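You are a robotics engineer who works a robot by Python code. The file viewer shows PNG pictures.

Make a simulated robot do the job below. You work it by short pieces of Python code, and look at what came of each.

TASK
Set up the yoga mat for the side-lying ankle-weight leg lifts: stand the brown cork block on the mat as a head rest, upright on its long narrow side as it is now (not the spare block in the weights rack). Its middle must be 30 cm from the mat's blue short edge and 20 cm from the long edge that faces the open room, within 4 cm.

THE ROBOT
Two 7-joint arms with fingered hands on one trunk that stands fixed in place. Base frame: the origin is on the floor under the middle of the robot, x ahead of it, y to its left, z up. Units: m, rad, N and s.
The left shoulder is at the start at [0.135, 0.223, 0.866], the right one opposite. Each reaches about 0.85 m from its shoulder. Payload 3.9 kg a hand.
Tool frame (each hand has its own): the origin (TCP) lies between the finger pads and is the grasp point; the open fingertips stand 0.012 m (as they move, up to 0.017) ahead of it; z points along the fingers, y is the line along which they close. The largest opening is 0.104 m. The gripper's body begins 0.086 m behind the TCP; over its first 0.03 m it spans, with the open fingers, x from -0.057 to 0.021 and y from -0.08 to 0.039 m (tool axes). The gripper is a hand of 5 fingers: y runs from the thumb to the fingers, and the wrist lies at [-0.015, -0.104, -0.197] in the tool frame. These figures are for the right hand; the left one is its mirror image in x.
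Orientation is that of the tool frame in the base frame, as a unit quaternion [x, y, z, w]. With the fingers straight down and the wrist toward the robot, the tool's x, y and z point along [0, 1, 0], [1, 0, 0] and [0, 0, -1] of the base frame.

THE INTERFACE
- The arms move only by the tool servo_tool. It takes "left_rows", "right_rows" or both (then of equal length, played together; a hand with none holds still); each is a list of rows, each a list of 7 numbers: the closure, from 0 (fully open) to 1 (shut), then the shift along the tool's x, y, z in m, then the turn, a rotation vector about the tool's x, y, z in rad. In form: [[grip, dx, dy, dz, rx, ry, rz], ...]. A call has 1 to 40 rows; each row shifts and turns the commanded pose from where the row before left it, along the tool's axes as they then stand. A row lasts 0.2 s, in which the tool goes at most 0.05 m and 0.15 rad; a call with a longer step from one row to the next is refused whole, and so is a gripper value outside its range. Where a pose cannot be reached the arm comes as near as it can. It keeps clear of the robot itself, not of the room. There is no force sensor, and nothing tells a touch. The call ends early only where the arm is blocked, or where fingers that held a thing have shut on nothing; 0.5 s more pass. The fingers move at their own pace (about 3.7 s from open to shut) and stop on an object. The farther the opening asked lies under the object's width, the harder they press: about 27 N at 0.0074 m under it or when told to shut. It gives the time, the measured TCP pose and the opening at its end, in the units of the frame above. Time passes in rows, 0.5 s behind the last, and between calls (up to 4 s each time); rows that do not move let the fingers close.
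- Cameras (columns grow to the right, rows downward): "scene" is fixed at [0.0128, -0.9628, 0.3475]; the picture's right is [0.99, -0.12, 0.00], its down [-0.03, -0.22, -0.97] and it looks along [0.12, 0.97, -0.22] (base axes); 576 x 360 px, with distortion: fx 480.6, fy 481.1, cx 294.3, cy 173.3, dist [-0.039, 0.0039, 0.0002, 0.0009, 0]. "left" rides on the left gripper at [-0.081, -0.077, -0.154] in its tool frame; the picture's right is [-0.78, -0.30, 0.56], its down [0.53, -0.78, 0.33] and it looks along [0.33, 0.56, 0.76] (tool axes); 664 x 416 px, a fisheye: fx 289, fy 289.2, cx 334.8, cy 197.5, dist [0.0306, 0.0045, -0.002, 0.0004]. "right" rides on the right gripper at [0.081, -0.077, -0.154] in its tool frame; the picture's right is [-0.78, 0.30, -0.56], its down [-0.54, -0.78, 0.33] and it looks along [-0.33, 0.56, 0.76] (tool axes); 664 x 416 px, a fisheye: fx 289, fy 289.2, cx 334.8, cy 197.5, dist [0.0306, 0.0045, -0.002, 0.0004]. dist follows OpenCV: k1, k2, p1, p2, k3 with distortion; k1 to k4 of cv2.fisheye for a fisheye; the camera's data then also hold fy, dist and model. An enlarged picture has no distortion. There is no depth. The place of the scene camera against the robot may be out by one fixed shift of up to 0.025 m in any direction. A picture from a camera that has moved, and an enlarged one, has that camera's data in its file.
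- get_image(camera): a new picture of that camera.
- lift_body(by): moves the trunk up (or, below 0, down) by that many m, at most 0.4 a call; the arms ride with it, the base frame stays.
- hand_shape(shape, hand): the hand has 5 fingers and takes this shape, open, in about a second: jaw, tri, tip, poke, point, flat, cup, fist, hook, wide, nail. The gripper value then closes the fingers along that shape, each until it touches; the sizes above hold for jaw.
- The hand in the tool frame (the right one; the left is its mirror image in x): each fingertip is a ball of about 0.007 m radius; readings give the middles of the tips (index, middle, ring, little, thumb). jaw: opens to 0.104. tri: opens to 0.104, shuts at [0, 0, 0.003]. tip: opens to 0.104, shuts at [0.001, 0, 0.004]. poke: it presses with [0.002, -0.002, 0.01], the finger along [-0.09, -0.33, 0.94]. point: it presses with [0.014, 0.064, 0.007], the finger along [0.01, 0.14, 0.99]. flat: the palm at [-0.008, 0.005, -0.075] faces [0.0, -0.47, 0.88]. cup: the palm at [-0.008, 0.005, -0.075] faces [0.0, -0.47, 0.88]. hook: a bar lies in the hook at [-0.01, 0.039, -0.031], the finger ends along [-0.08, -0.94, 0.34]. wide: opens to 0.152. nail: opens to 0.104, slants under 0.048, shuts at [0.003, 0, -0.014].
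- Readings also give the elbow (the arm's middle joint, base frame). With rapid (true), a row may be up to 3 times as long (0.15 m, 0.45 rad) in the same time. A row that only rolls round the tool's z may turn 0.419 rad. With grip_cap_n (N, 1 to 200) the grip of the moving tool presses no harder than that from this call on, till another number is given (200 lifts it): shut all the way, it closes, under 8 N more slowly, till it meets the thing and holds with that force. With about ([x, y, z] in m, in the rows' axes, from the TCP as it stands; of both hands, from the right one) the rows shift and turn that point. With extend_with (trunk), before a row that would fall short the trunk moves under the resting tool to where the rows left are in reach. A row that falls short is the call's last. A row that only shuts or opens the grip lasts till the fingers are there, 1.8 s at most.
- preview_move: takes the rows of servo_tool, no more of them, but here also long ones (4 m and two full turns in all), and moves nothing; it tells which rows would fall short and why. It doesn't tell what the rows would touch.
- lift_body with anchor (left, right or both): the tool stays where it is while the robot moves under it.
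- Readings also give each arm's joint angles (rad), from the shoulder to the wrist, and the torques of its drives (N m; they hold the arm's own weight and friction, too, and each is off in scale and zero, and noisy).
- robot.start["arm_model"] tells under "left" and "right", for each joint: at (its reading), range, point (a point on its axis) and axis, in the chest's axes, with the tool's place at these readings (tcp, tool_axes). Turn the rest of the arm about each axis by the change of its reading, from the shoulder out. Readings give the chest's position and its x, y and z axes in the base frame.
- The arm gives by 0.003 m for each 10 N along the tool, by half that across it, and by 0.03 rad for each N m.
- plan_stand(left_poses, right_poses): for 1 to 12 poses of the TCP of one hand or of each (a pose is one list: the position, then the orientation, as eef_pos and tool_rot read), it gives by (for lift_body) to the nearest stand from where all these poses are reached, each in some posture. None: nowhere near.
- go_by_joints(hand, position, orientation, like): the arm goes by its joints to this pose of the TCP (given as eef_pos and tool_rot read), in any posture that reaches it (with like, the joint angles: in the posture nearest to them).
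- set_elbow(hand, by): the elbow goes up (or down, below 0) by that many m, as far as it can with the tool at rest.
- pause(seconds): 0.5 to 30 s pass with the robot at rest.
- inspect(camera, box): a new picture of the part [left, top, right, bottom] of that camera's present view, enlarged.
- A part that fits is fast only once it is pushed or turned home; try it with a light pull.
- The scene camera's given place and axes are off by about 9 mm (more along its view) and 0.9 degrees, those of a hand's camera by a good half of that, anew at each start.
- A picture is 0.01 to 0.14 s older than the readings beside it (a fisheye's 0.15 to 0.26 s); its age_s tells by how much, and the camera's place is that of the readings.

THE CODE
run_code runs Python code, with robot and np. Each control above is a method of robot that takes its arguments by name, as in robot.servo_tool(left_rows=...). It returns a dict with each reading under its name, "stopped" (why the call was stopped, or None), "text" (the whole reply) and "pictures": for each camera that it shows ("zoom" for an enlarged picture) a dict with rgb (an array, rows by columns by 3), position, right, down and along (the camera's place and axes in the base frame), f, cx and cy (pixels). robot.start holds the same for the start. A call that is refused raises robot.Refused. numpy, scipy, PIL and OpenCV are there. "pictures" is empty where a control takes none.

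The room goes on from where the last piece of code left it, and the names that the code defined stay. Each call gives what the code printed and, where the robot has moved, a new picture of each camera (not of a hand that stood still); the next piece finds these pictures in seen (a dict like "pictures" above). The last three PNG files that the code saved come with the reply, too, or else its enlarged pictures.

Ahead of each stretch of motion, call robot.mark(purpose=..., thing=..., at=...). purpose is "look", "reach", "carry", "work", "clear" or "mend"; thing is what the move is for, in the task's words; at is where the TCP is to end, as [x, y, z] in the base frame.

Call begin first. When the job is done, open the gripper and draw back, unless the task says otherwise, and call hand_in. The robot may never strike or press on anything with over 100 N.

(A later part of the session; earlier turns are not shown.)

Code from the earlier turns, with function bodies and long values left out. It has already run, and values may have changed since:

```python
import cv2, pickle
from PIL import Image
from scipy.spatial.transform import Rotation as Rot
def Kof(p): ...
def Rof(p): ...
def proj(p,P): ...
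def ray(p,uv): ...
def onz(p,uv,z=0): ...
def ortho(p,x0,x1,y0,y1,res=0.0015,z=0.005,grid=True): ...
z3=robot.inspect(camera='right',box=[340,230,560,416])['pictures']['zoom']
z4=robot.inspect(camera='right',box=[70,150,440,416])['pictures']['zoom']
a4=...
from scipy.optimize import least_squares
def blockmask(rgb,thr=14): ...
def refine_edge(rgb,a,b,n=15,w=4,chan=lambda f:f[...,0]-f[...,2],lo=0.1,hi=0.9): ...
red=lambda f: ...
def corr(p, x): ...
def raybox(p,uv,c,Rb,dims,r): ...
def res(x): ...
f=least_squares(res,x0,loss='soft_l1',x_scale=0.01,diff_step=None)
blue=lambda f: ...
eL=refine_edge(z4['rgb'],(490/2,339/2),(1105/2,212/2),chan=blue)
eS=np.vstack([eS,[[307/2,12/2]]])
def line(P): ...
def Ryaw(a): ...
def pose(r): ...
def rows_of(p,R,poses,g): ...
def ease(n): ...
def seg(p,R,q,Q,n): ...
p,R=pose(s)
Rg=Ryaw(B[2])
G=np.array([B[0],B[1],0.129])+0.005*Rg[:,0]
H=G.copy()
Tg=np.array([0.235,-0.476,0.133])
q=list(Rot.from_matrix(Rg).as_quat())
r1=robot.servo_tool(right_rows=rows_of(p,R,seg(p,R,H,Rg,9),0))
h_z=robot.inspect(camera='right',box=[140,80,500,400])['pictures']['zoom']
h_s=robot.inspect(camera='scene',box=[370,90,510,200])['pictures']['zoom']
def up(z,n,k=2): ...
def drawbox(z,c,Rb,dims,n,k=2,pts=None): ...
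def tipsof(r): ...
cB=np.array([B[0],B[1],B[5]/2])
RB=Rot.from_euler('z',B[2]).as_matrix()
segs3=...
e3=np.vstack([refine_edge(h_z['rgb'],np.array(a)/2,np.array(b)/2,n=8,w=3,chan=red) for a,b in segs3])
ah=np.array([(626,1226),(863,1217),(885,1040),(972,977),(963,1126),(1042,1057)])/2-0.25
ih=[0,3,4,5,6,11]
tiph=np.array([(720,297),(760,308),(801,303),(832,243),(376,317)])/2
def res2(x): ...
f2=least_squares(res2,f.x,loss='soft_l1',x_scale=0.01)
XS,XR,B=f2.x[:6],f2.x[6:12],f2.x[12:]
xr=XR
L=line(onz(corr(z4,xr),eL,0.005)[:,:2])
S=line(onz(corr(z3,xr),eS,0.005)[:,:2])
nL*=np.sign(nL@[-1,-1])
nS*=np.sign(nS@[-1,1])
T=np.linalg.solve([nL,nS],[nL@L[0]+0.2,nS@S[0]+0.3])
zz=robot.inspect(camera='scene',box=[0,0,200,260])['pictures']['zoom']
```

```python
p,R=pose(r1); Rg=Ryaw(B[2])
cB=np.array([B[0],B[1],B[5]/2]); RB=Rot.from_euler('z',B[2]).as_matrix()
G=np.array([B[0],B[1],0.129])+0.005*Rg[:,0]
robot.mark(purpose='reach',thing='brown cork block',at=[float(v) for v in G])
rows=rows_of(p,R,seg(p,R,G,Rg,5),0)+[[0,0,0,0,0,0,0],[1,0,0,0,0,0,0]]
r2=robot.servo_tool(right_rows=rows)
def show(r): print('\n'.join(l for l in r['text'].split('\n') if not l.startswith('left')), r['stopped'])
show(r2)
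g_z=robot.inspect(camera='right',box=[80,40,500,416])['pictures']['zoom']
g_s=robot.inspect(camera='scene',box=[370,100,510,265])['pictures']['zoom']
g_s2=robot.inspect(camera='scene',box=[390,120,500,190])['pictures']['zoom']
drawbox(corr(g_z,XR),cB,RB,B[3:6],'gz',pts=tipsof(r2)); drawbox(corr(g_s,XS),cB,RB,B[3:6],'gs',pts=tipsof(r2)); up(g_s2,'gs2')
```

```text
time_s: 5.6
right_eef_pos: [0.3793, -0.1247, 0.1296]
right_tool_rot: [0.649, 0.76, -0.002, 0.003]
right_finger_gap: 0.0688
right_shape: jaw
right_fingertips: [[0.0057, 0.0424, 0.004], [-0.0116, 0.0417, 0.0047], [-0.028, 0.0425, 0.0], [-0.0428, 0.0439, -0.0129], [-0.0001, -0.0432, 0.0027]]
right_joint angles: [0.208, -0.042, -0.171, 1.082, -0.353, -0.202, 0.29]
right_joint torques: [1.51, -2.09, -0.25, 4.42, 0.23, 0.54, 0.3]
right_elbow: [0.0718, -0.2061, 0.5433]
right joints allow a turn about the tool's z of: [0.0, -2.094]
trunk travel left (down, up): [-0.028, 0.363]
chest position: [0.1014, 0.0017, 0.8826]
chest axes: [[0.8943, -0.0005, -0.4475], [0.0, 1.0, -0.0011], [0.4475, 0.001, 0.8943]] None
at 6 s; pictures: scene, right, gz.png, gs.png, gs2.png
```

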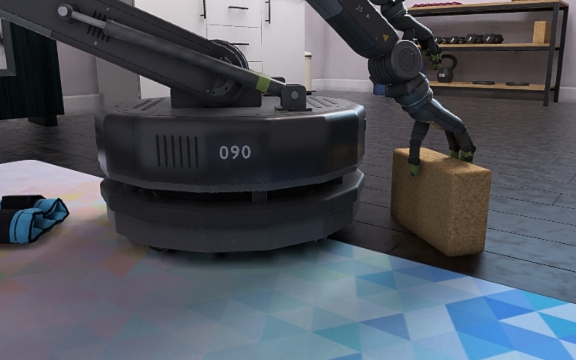

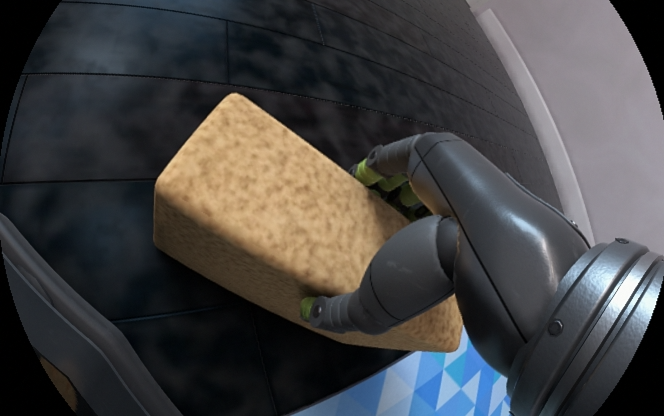

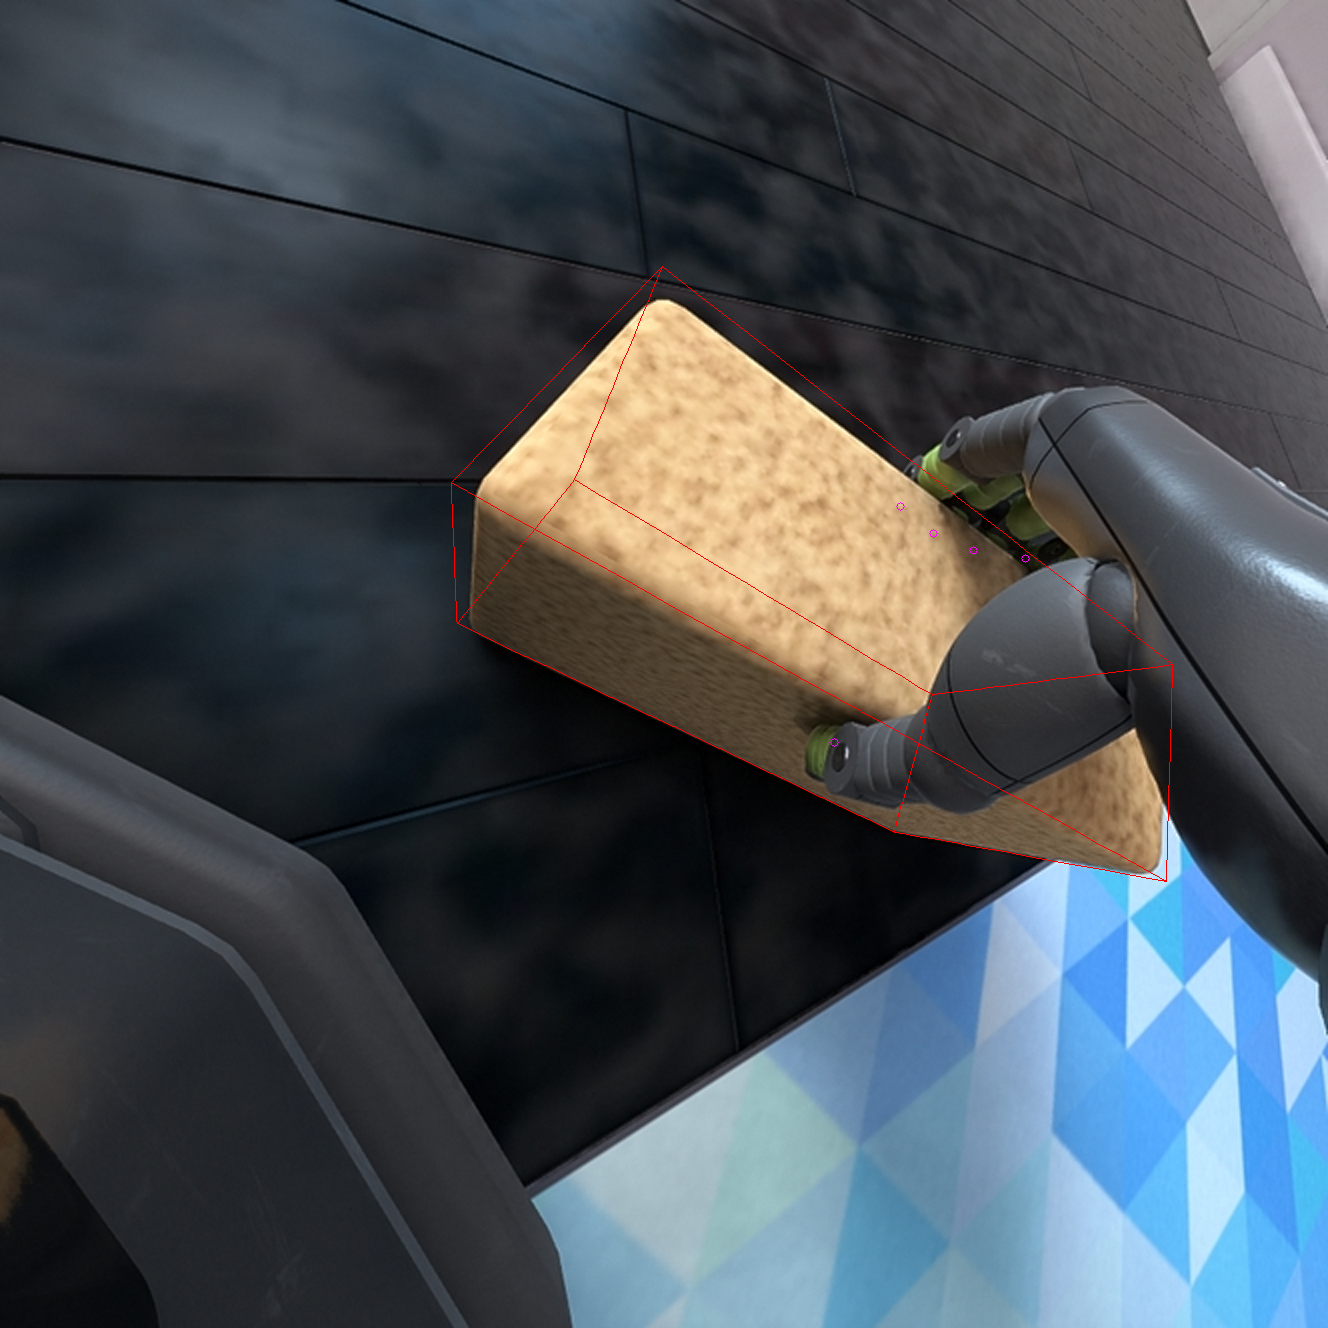

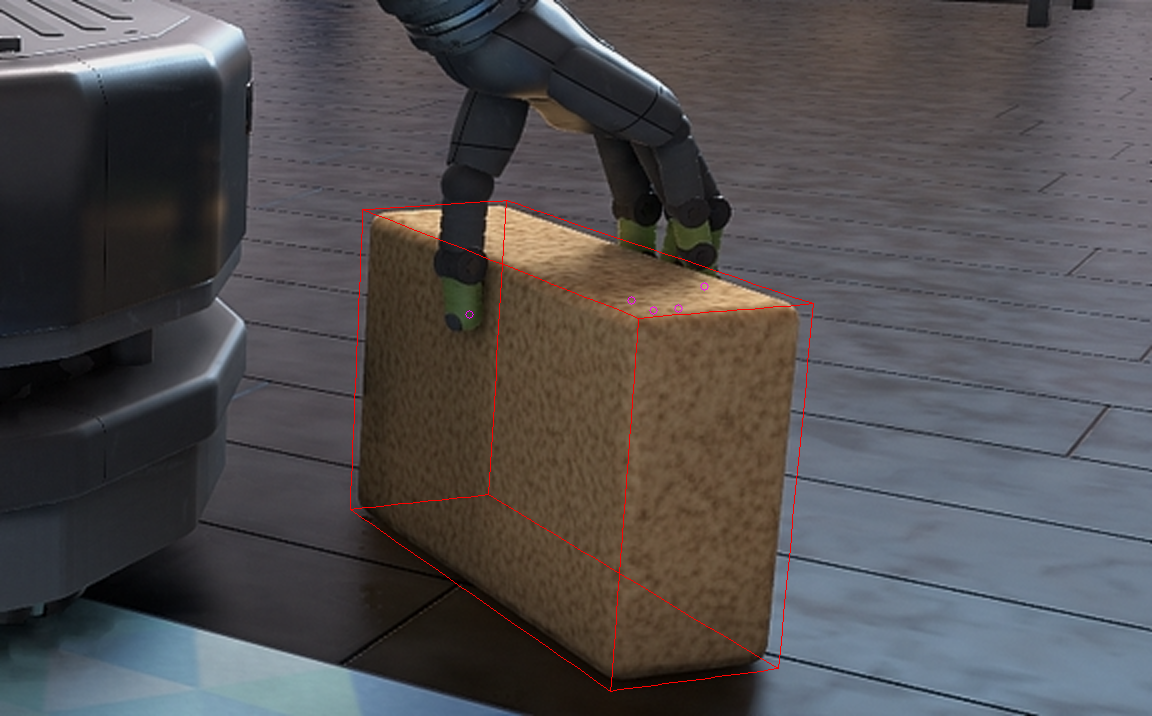

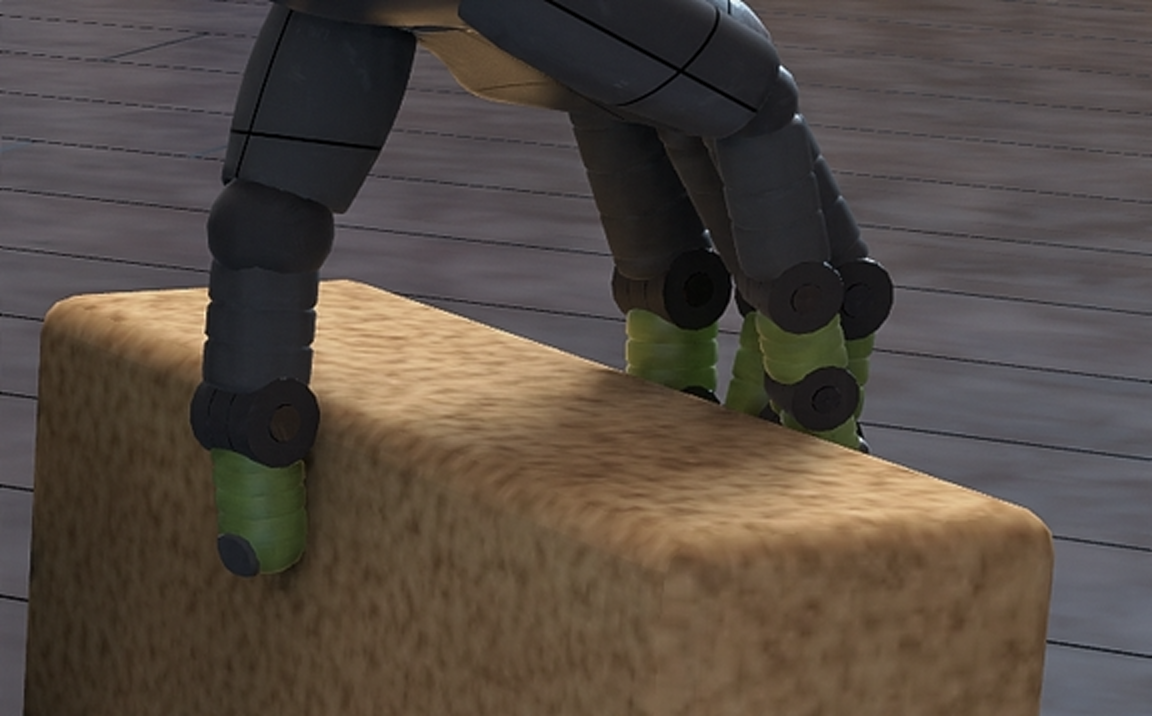

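```python
Tg=np.array([T[0],T[1],0.129+0.005])+0.005*Rg[:,0]
sm=lambda t:(lambda u:3*u**2-2*u**3)(np.clip(t,0,1))
d=(Tg-G)[:2]; out=np.array([-d[1],d[0]])/np.linalg.norm(d)
N=17; path=[]
for i in range(1,N+1):
    u=sm((i-2)/(N-2.5))
    xy=G[:2]+d*u+out*0.02*np.sin(np.pi*u)
    z=G[2]+0.05*sm(i/5)-0.022*sm((i-12)/5)
    path.append((np.r_[xy,z],Rg))
rows=rows_of(G,Rg,path,1)
print(out,np.linalg.norm(np.array(rows)[:,1:4],axis=1).round(3))
pv=robot.preview_move(right_rows=rows)['text']; print(pv)
if pv.startswith('every row'):
    robot.mark(purpose='carry',thing='brown cork block',at=[float(v) for v in Tg])
    r3=robot.servo_tool(right_rows=rows); show(r3); C3=path[-1][0]
    p2,R2=pose(r2); p3,R3=pose(r3)
    c3=p3+R3@R2.T@(cB-p2); RB3=R3@R2.T@RB
    c_z=robot.inspect(camera='right',box=[80,40,500,416])['pictures']['zoom']
    c_s=robot.inspect(camera='scene',box=[350,140,576,360])['pictures']['zoom']
    drawbox(corr(c_z,XR),c3,RB3,B[3:6],'cz',pts=tipsof(r3)); drawbox(corr(c_s,XS),c3,RB3,B[3:6],'cs',pts=tipsof(r3))
    print(C3,c3)
```

```text
[ 0.92635505 -0.37665147] [0.005 0.012 0.016 0.019 0.023 0.029 0.034 0.037 0.039 0.039 0.038 0.036
 0.032 0.027 0.02  0.012 0.003]
every row is in reach
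right fingertips at the last pose, as now bent (base frame): [[0.276, -0.465, 0.154], [0.278, -0.482, 0.154], [0.281, -0.499, 0.158], [0.285, -0.513, 0.171], [0.192, -0.484, 0.155]]
time_s: 10.0
right_eef_pos: [0.234, -0.4765, 0.1572]
right_tool_rot: [0.653, 0.758, -0.002, -0.001]
right_finger_gap: 0.0671
right_shape: jaw
right_fingertips: [[0.007, 0.0406, 0.0044], [-0.0105, 0.0414, 0.0038], [-0.0279, 0.0406, -0.0009], [-0.0425, 0.0436, -0.0123], [-0.0001, -0.0444, 0.003]]
right_joint angles: [0.021, 0.77, -0.497, 0.909, 0.204, 0.389, 0.564]
right_joint torques: [-1.75, 12.98, 4.02, 1.56, 0.44, 1.05, 0.04]
right_elbow: [0.0452, -0.4418, 0.6411]
right joints allow a turn about the tool's z of: [1.222, -1.222]
trunk travel left (down, up): [-0.028, 0.363]
chest position: [0.0998, -0.0008, 0.8837]
chest axes: [[0.8942, 0.0005, -0.4477], [0.0, 1.0, 0.0012], [0.4477, -0.0011, 0.8942]] None
[ 0.23519684 -0.47673861  0.157     ] [ 0.23353133 -0.48088092  0.10418299]
at 10 s; pictures: scene, right, cz.png, cs.png
```

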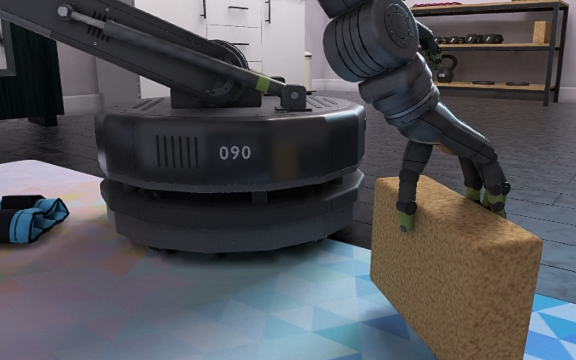

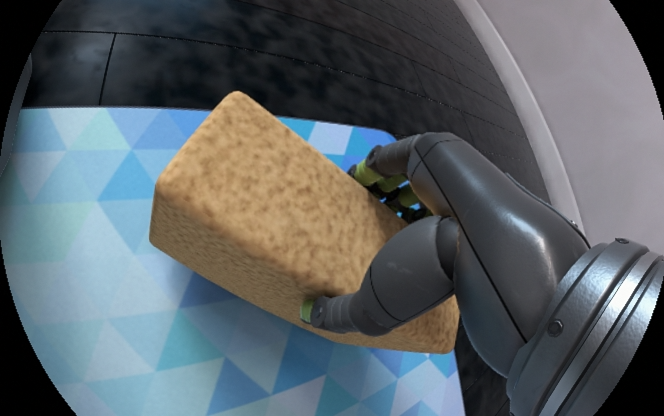

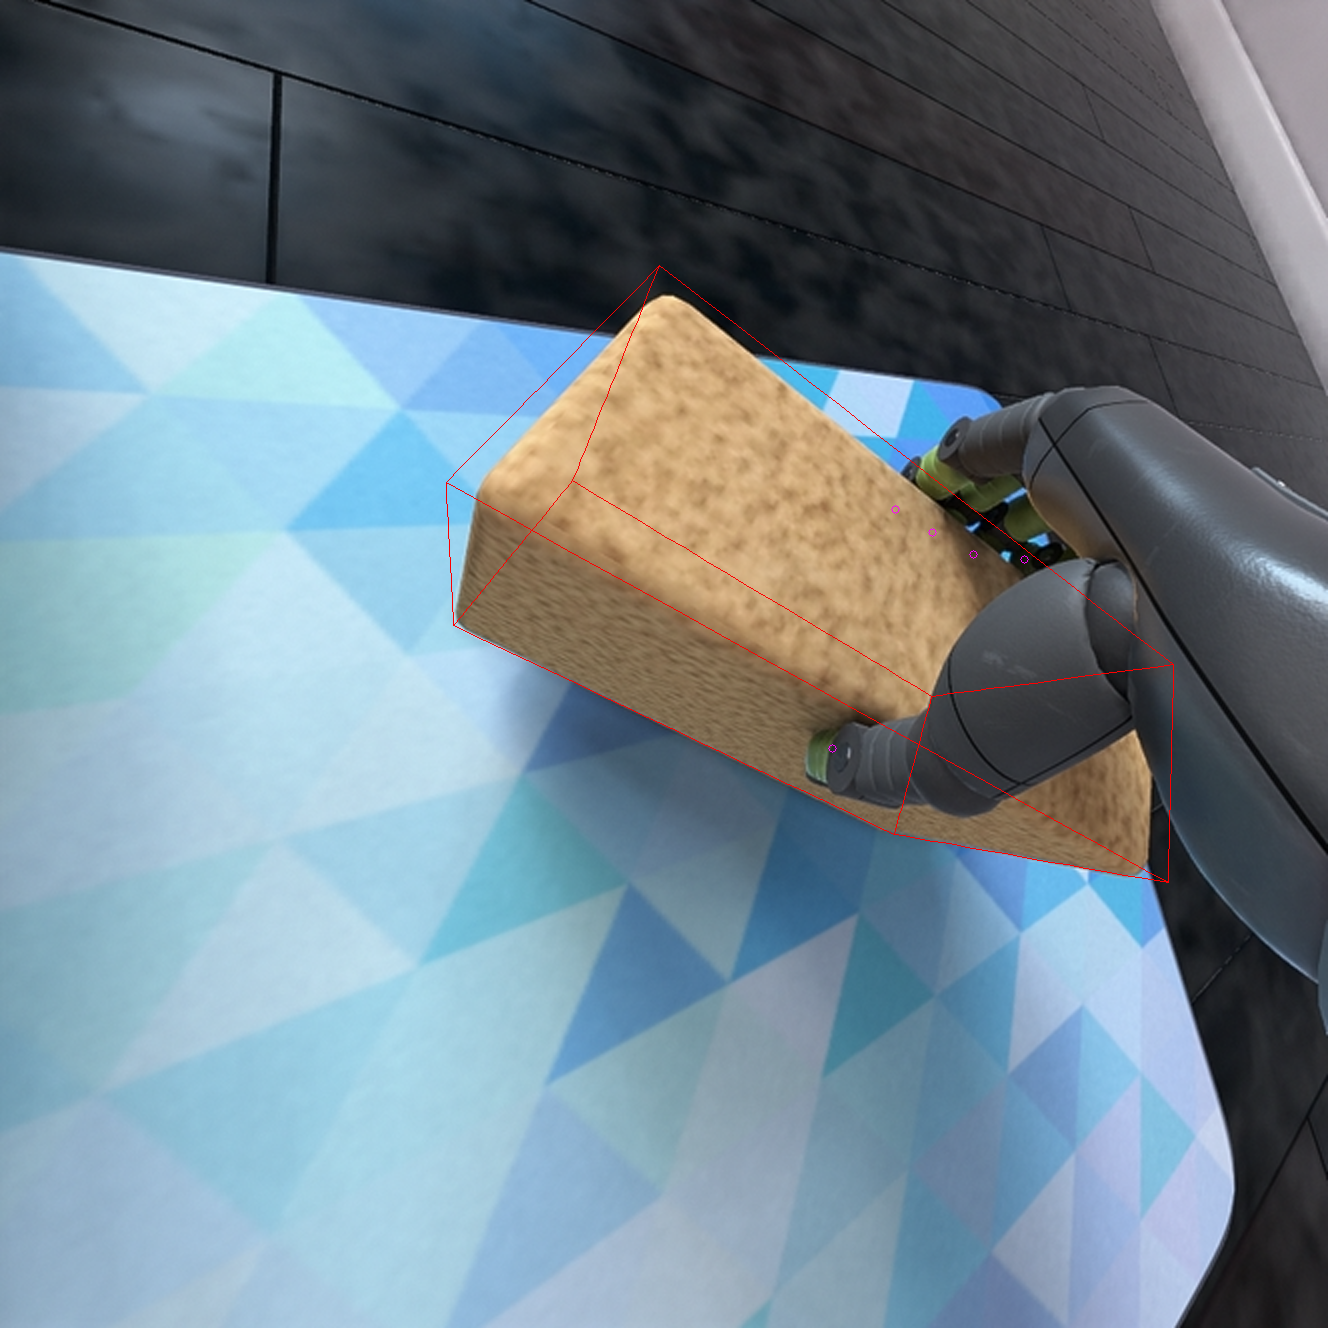

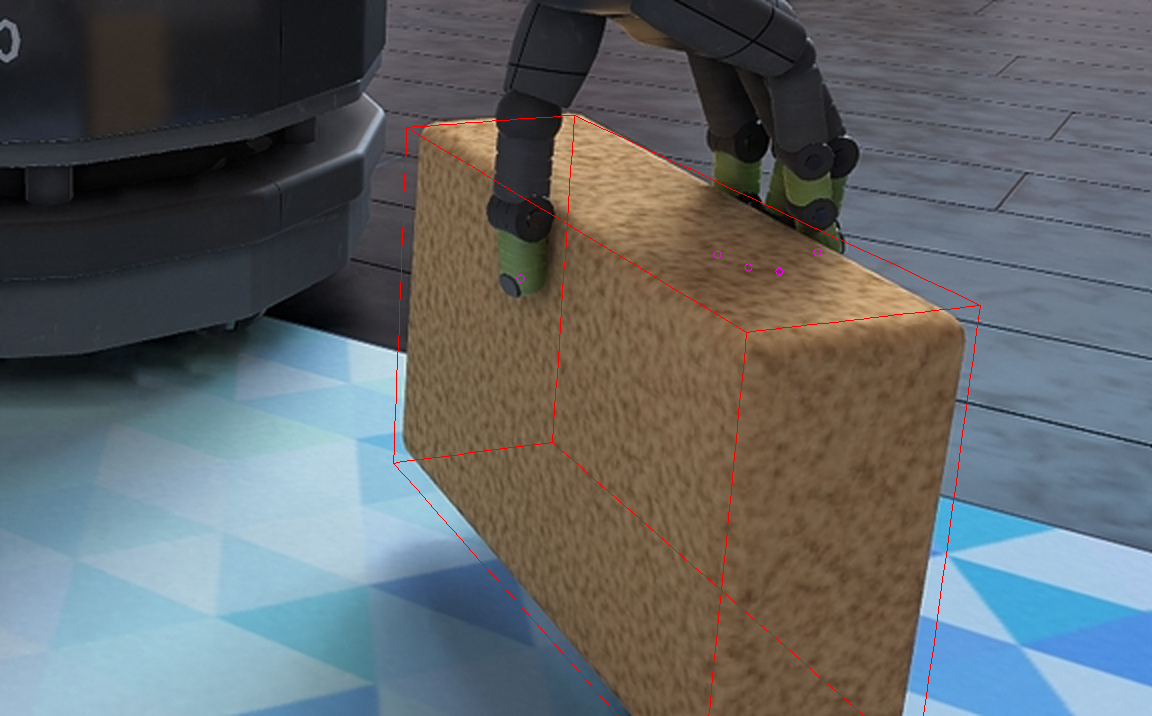

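```python
sg=[((490,478),(648,306)),((690,303),(895,468)),((476,505),(457,610)),((470,630),(800,790)),((905,834),(1125,876)),((1151,790),(1149,855))]
e4=np.vstack([refine_edge(c_z['rgb'],np.array(a)/2,np.array(b)/2,n=8,w=3,chan=red) for a,b in sg])
sg=[((420,140),(404,435)),((410,455),(625,708)),((963,345),(903,712)),((590,122),(712,186)),((845,256),(950,312)),((440,121),(495,118))]
e5=np.vstack([refine_edge(c_s['rgb'],np.array(a)/2,np.array(b)/2,n=8,w=3,chan=red) for a,b in sg])
def fit6(views,c0,Rb0):
    def rr(x):
        Rb=Rot.from_rotvec(x[3:]).as_matrix()@Rb0
        return np.concatenate([raybox(z,e,c0+x[:3],Rb,B[3:6],B[6])/0.0008 for z,e in views])
    ff=least_squares(rr,np.zeros(6),loss='soft_l1',x_scale=0.01)
    return c0+ff.x[:3],Rot.from_rotvec(ff.x[3:]).as_matrix()@Rb0,ff.cost
c4,RB4,cost=fit6([(corr(c_z,XR),e4),(corr(c_s,XS),e5)],c3,RB3)
print(c4,Rot.from_matrix(RB4).as_euler('xyz',degrees=True),cost)
mL=np.vstack([refine_edge(c_z['rgb'],(2,253/2),(612/2,338/2),chan=blue),refine_edge(c_z['rgb'],(770/2,359/2),(950/2,383/2),chan=blue,n=5)])
mS=refine_edge(c_z['rgb'],(1150/2,880/2),(1222/2,1110/2),chan=blue)
PL=onz(corr(c_z,XR),mL,0.005)[:,:2]; PS=onz(corr(c_z,XR),mS,0.005)[:,:2]
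print('offs',((PL-L[0])@nL).round(4),((PS-S[0])@nS).round(4))
print('dist long',nL@(c4[:2]-L[0]),'short',nS@(c4[:2]-S[0]))
```

```text
[ 0.23263689 -0.48128042  0.10530996] [ 2.37624937 -0.35678849  7.90253423] 57.066528637396104
offs [0.002  0.0019 0.0021 0.002  0.002  0.0021 0.0021 0.0022 0.0022 0.0022
 0.0022 0.0023 0.0023 0.0024 0.0024 0.002  0.0024 0.0024 0.0027 0.0021] [0.0013 0.0013 0.0014 0.0015 0.0013 0.0013 0.0011 0.0012 0.001  0.0011
 0.0011 0.001  0.0008 0.0008 0.0007]
dist long 0.20201904850643726 short 0.3026268424423045
at 10 s; pictures: none, as the robot has not moved
```

```python
zb=RB4[:,2]; ax=np.cross(zb,[0,0,1]); Rc=Rot.from_rotvec(ax).as_matrix()
cT=np.array([T[0]-0.002,T[1]-0.001,0.005+B[5]/2-0.0025])
pN=cT-Rc@(c4-p3); C4=C3+(pN-p3); Rp=Rc@Rg
rows=rows_of(C3,Rg,seg(C3,Rg,C4,Rp,5),1)
pv=robot.preview_move(right_rows=rows)['text']; print(C4,pv)
if pv.startswith('every row'):
    robot.mark(purpose='carry',thing='brown cork block',at=[float(v) for v in C4])
    r4=robot.servo_tool(right_rows=rows); show(r4)
    d_z=robot.inspect(camera='right',box=[80,40,500,416])['pictures']['zoom']
    d_s=robot.inspect(camera='scene',box=[350,160,576,360])['pictures']['zoom']
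    cR=cT+[0,0,0.0025]
    drawbox(corr(d_z,XR),cR,Rc@RB4,B[3:6],'dz',pts=tipsof(r4)); drawbox(corr(d_s,XS),cR,Rc@RB4,B[3:6],'ds',pts=tipsof(r4))
```

```text
[ 0.23652218 -0.47597096  0.13054824] every row is in reach
right fingertips at the last pose, as now bent (base frame): [[0.276, -0.464, 0.127], [0.278, -0.482, 0.127], [0.281, -0.497, 0.132], [0.286, -0.511, 0.146], [0.193, -0.483, 0.129]]
time_s: 11.3
right_eef_pos: [0.2367, -0.4747, 0.133]
right_tool_rot: [0.652, 0.758, -0.017, 0.014]
right_finger_gap: 0.0664
right_shape: jaw
right_fingertips: [[0.007, 0.0406, 0.0044], [-0.0105, 0.0414, 0.0038], [-0.0279, 0.0406, -0.0009], [-0.0425, 0.0436, -0.0123], [-0.0001, -0.0444, 0.003]]
right_joint angles: [0.105, 0.686, -0.508, 0.761, 0.173, 0.419, 0.515]
right_joint torques: [-0.62, 12.82, 4.13, -0.03, 0.5, 0.23, -0.03]
right_elbow: [0.0628, -0.4219, 0.6174]
right joints allow a turn about the tool's z of: [2.094, -0.698]
trunk travel left (down, up): [-0.028, 0.363]
chest position: [0.1005, -0.0001, 0.8821]
chest axes: [[0.8945, 0.0, -0.447], [0.0, 1.0, 0.0001], [0.447, -0.0001, 0.8945]] None
at 11 s; pictures: scene, right, dz.png, ds.png
```

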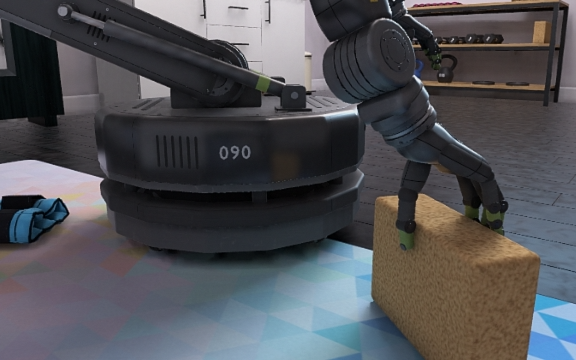

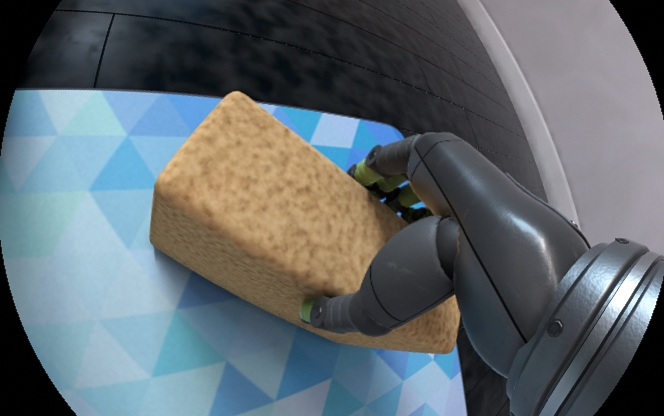

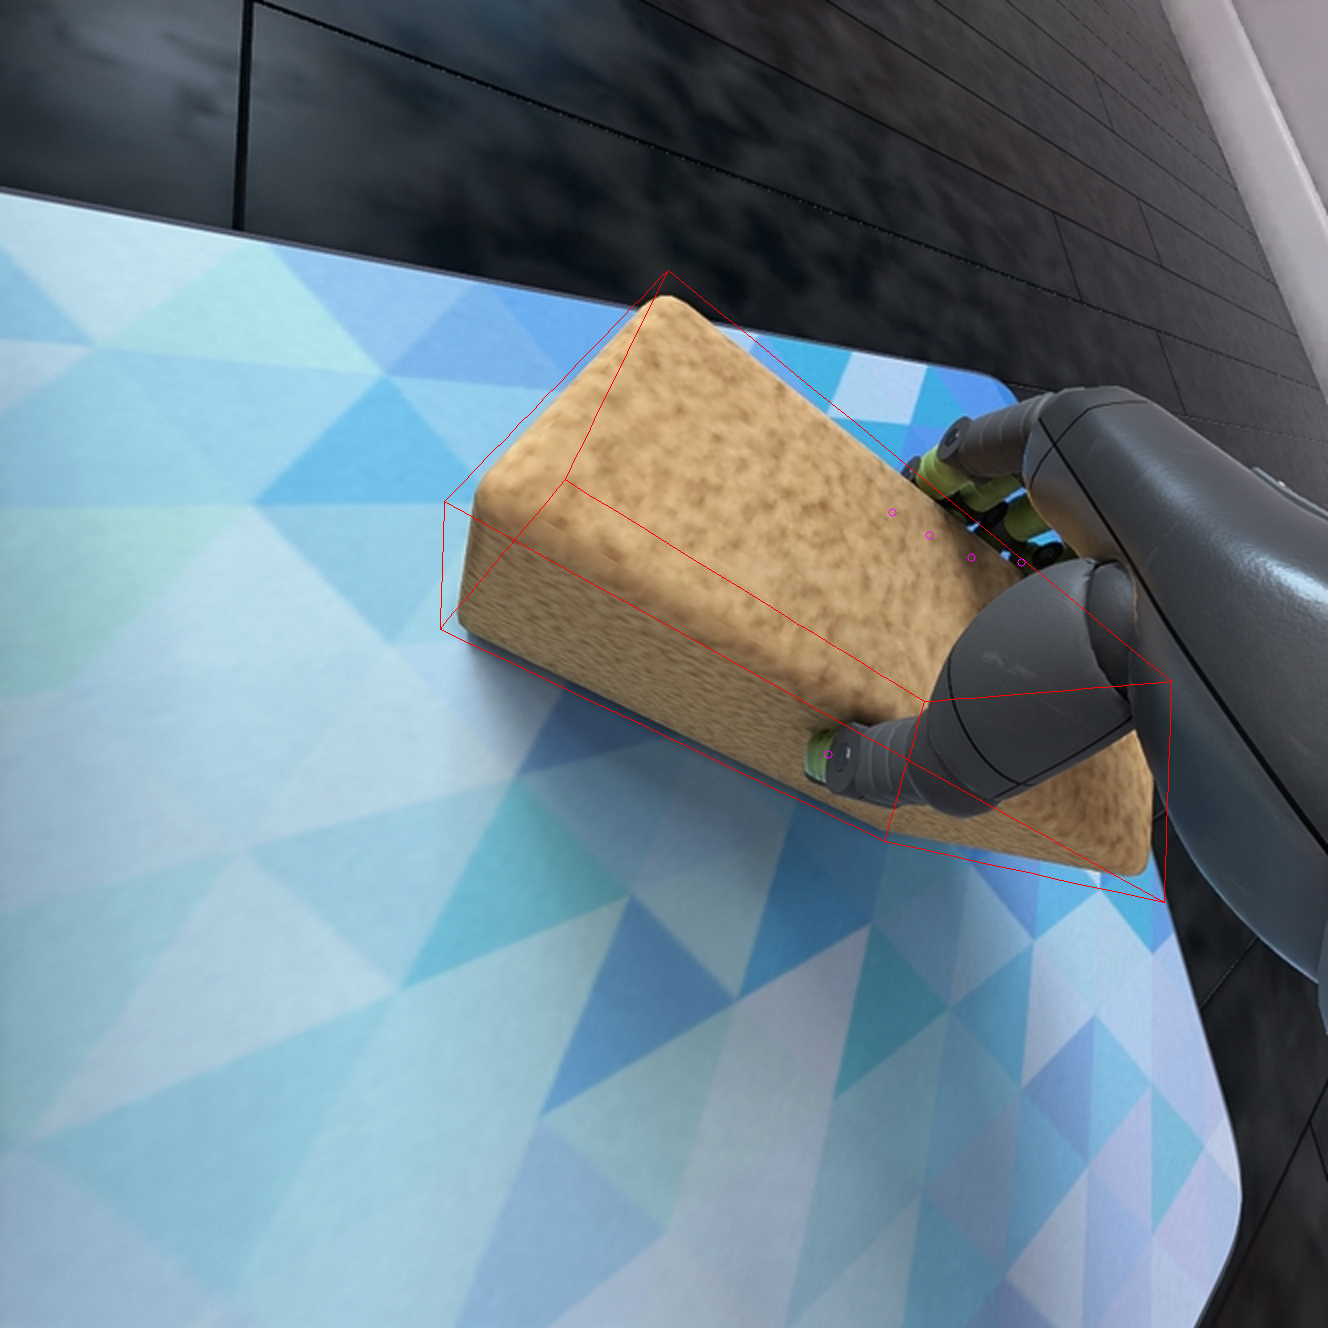

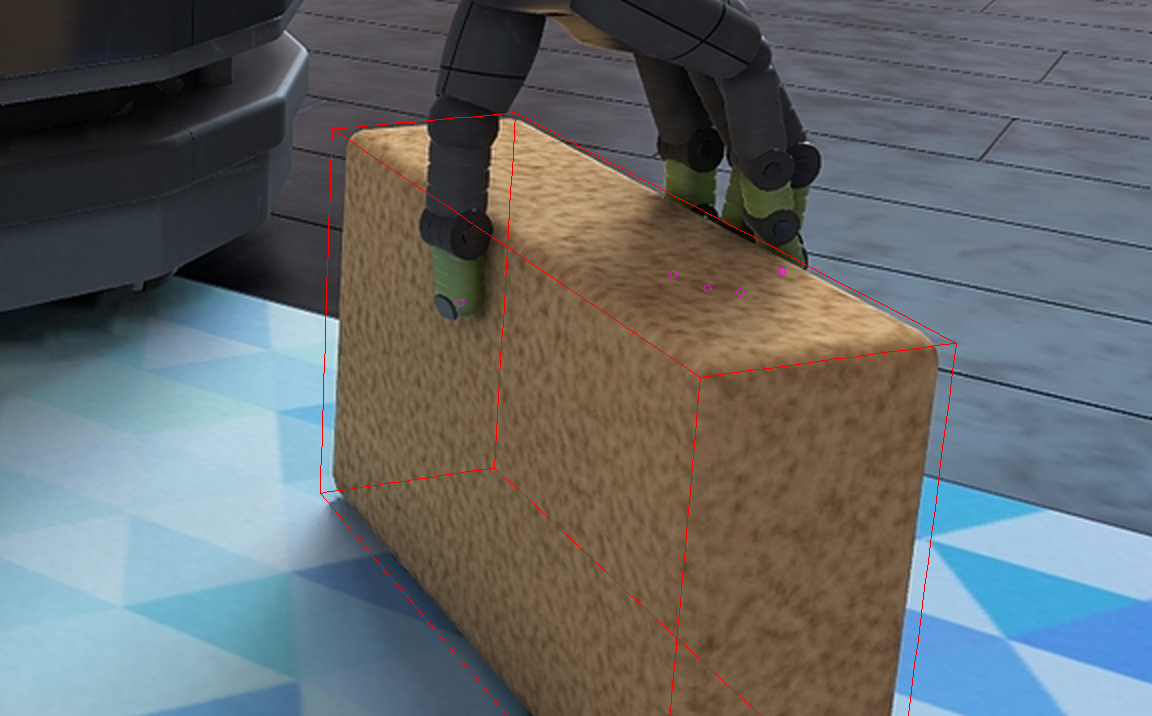

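```python
U=C4+[0,0,0.14]
rows=[[0,0,0,0,0,0,0]]+rows_of(C4,Rp,seg(C4,Rp,U,Rp,7),0)
pv=robot.preview_move(right_rows=rows)['text']; print(pv)
if pv.startswith('every row'):
    robot.mark(purpose='clear',thing='brown cork block',at=[float(v) for v in U])
    r5=robot.servo_tool(right_rows=rows); show(r5)
    f_z=robot.inspect(camera='right',box=[120,100,500,416])['pictures']['zoom']
    f_s=robot.inspect(camera='scene',box=[350,160,576,360])['pictures']['zoom']
    drawbox(corr(f_z,XR),cR,Rc@RB4,B[3:6],'fz',pts=tipsof(r5)); drawbox(corr(f_s,XS),cR,Rc@RB4,B[3:6],'fs')
    print('drawn box: from long',nL@(cR[:2]-L[0]),'from short',nS@(cR[:2]-S[0]))
```

```text
every row is in reach
right fingertips at the last pose, as now bent (base frame): [[0.276, -0.464, 0.267], [0.278, -0.481, 0.267], [0.281, -0.497, 0.272], [0.286, -0.511, 0.286], [0.193, -0.483, 0.269]]
time_s: 14.6
right_eef_pos: [0.236, -0.4766, 0.2706]
right_tool_rot: [0.653, 0.757, -0.018, 0.013]
right_finger_gap: 0.0966
right_shape: jaw
right_fingertips: [[0.0064, 0.0551, 0.0044], [-0.0103, 0.0591, 0.0037], [-0.0276, 0.0592, 0.0002], [-0.0426, 0.0573, -0.0186], [-0.0003, -0.0594, 0.0012]]
right_joint angles: [-0.489, 0.916, -0.045, 1.539, 0.307, 0.089, 0.463]
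right_joint torques: [-3.25, 7.76, 3.84, 1.95, 0.11, 0.68, 0.04]
right_elbow: [-0.0152, -0.4835, 0.7335]
right joints allow a turn about the tool's z of: [1.222, -4.363]
trunk travel left (down, up): [-0.028, 0.363]
chest position: [0.1006, -0.0006, 0.8819]
chest axes: [[0.8944, 0.0003, -0.4472], [0.0, 1.0, 0.0007], [0.4472, -0.0006, 0.8944]] None
drawn box: from long 0.20211297935886777 from short 0.3007148798378224
at 15 s; pictures: scene, right, fz.png, fs.png
```

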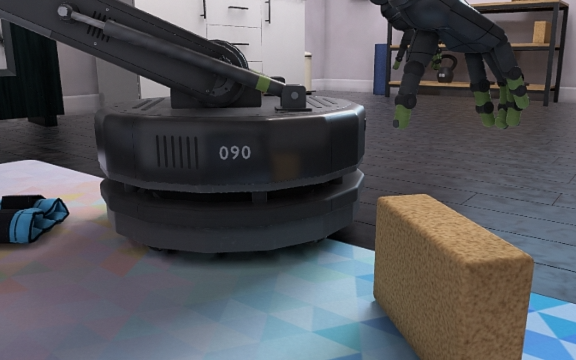

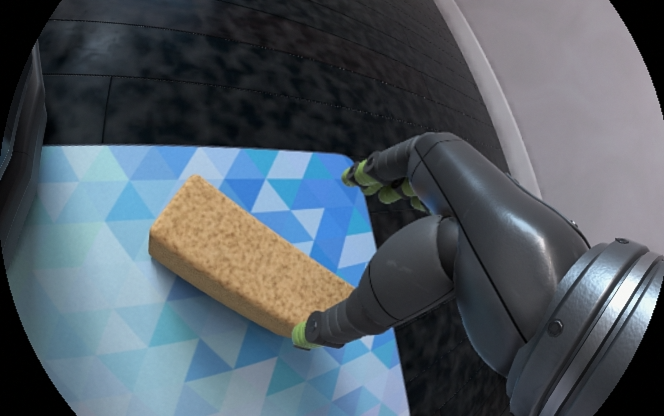

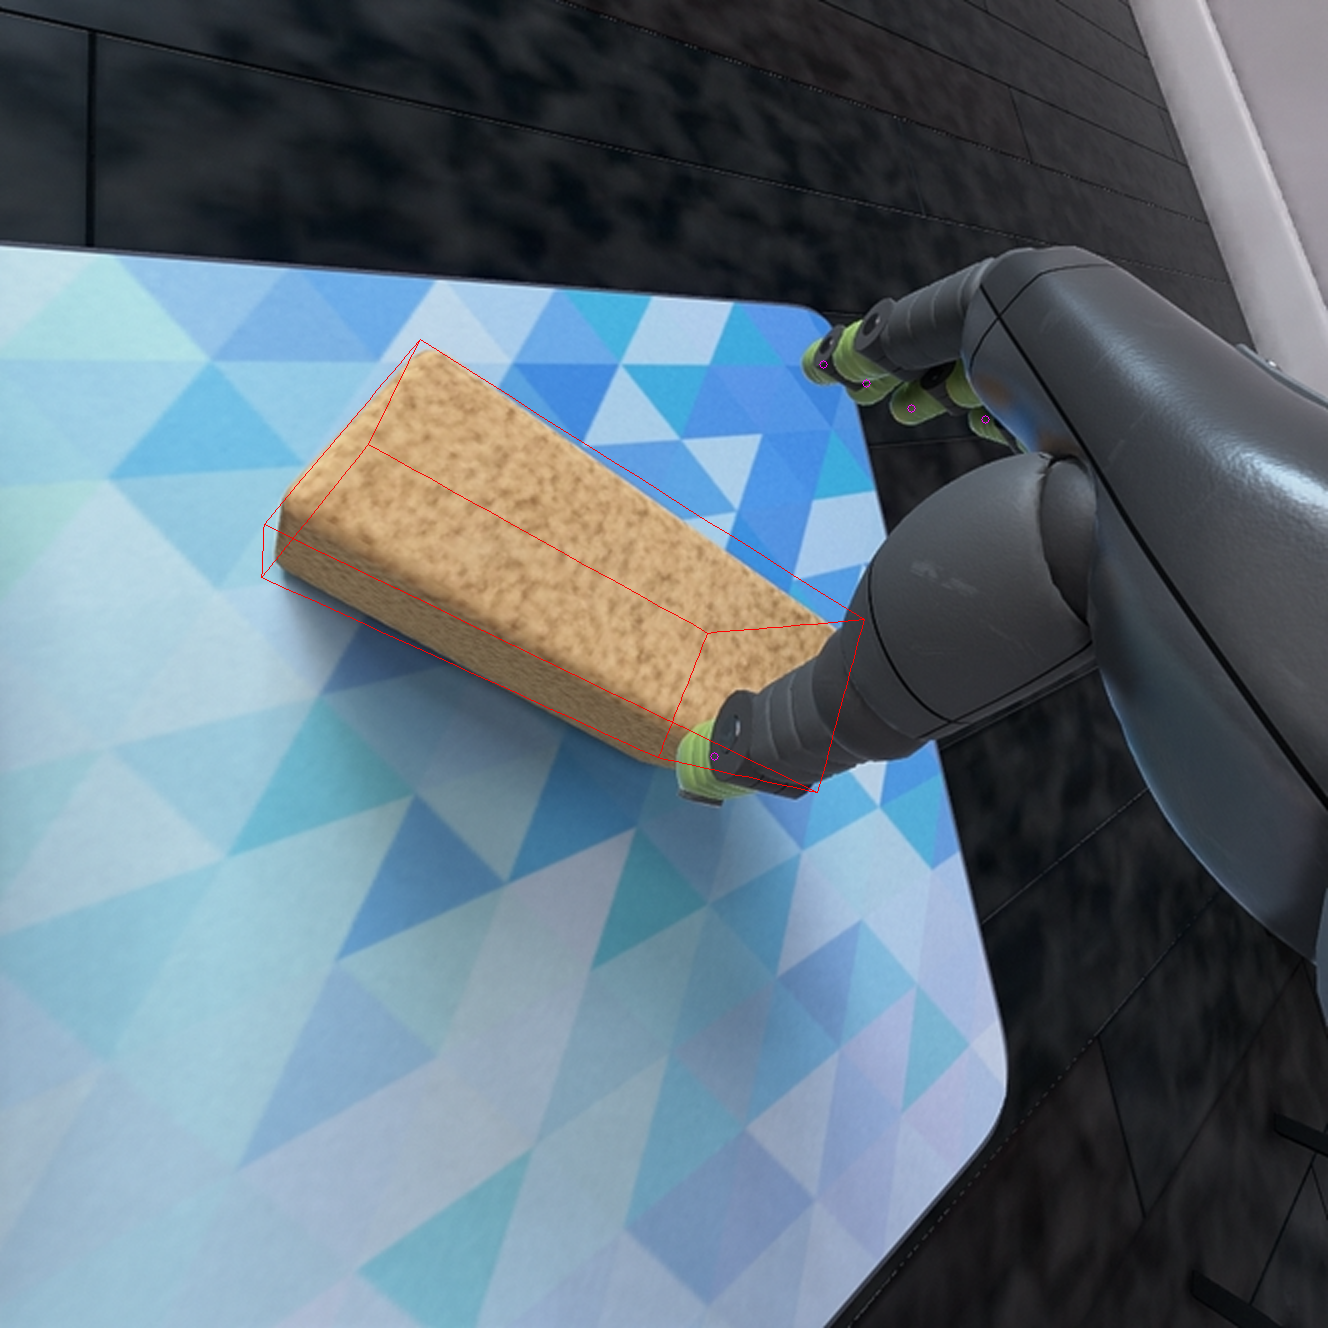

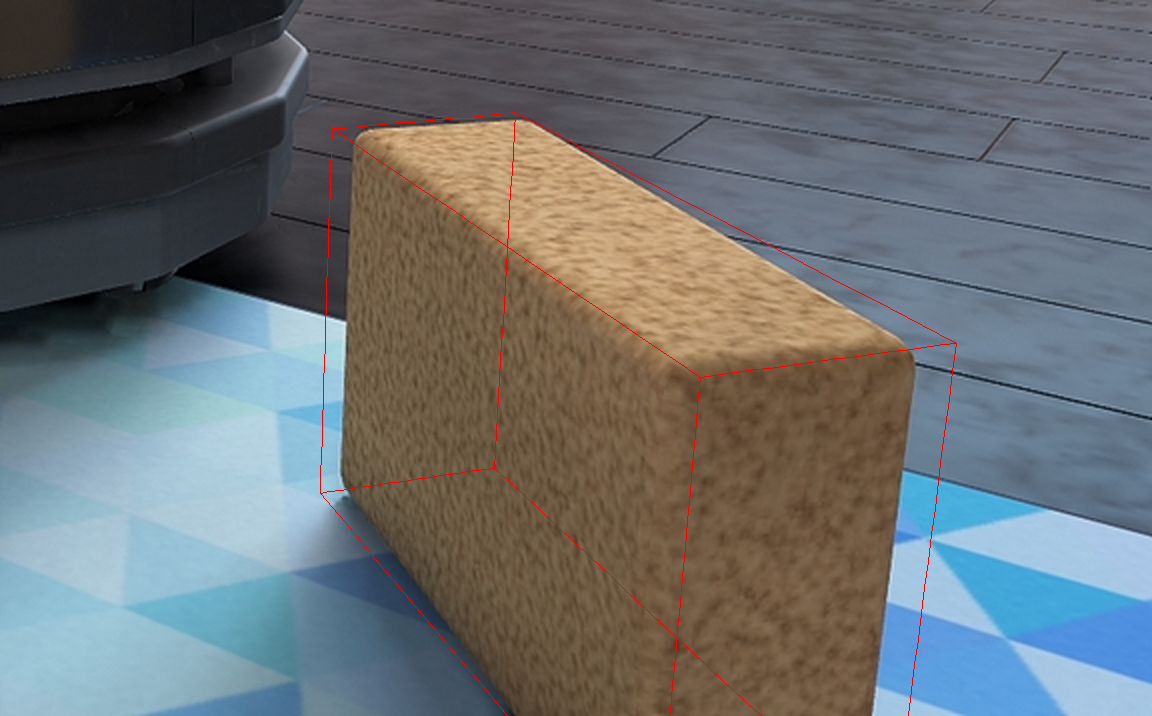

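```python
sg=[((288,492),(415,355)),((440,355),(832,628)),((281,512),(276,558)),((288,574),(645,762))]
e6=np.vstack([refine_edge(f_z['rgb'],np.array(a)/2,np.array(b)/2,n=8,w=3,chan=red) for a,b in sg])
sg=[((353,150),(341,478)),((350,497),(520,712)),((914,372),(872,712)),((535,123),(900,340)),((375,128),(512,120))]
e7=np.vstack([refine_edge(f_s['rgb'],np.array(a)/2,np.array(b)/2,n=8,w=3,chan=red) for a,b in sg])
c6,RB6,cost=fit6([(corr(f_z,XR),e6),(corr(f_s,XS),e7)],cR,Rc@RB4)
print(c6,Rot.from_matrix(RB6).as_euler('xyz',degrees=True),cost)
mL=refine_edge(f_z['rgb'],(2,247/2),(780/2,305/2),chan=blue)
mS=np.vstack([refine_edge(f_z['rgb'],(858/2,410/2),(886/2,528/2),chan=blue,n=5),refine_edge(f_z['rgb'],(936/2,745/2),(998/2,1015/2),chan=blue,n=8)])
for nm,m in (('long',mL),('short',mS)):
    c,u,e=line(onz(corr(f_z,XR),m,0.005)[:,:2]); v=c6[:2]-c; print(nm,abs(u[0]*v[1]-u[1]*v[0]),u,e)
```

```text
[ 0.23290887 -0.48192261  0.08229964] [-0.12944657 -0.54605     4.55040684] 21.521548604700968
long 0.2015929879528496 [ 0.71444724 -0.69968932] 0.00025617895996858864
short 0.2994394594753566 [-0.70293978 -0.71124937] 0.00034962722599783945
at 15 s; pictures: none, as the robot has not moved
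```

Request:
hand_in()

```text
Handed in.
```

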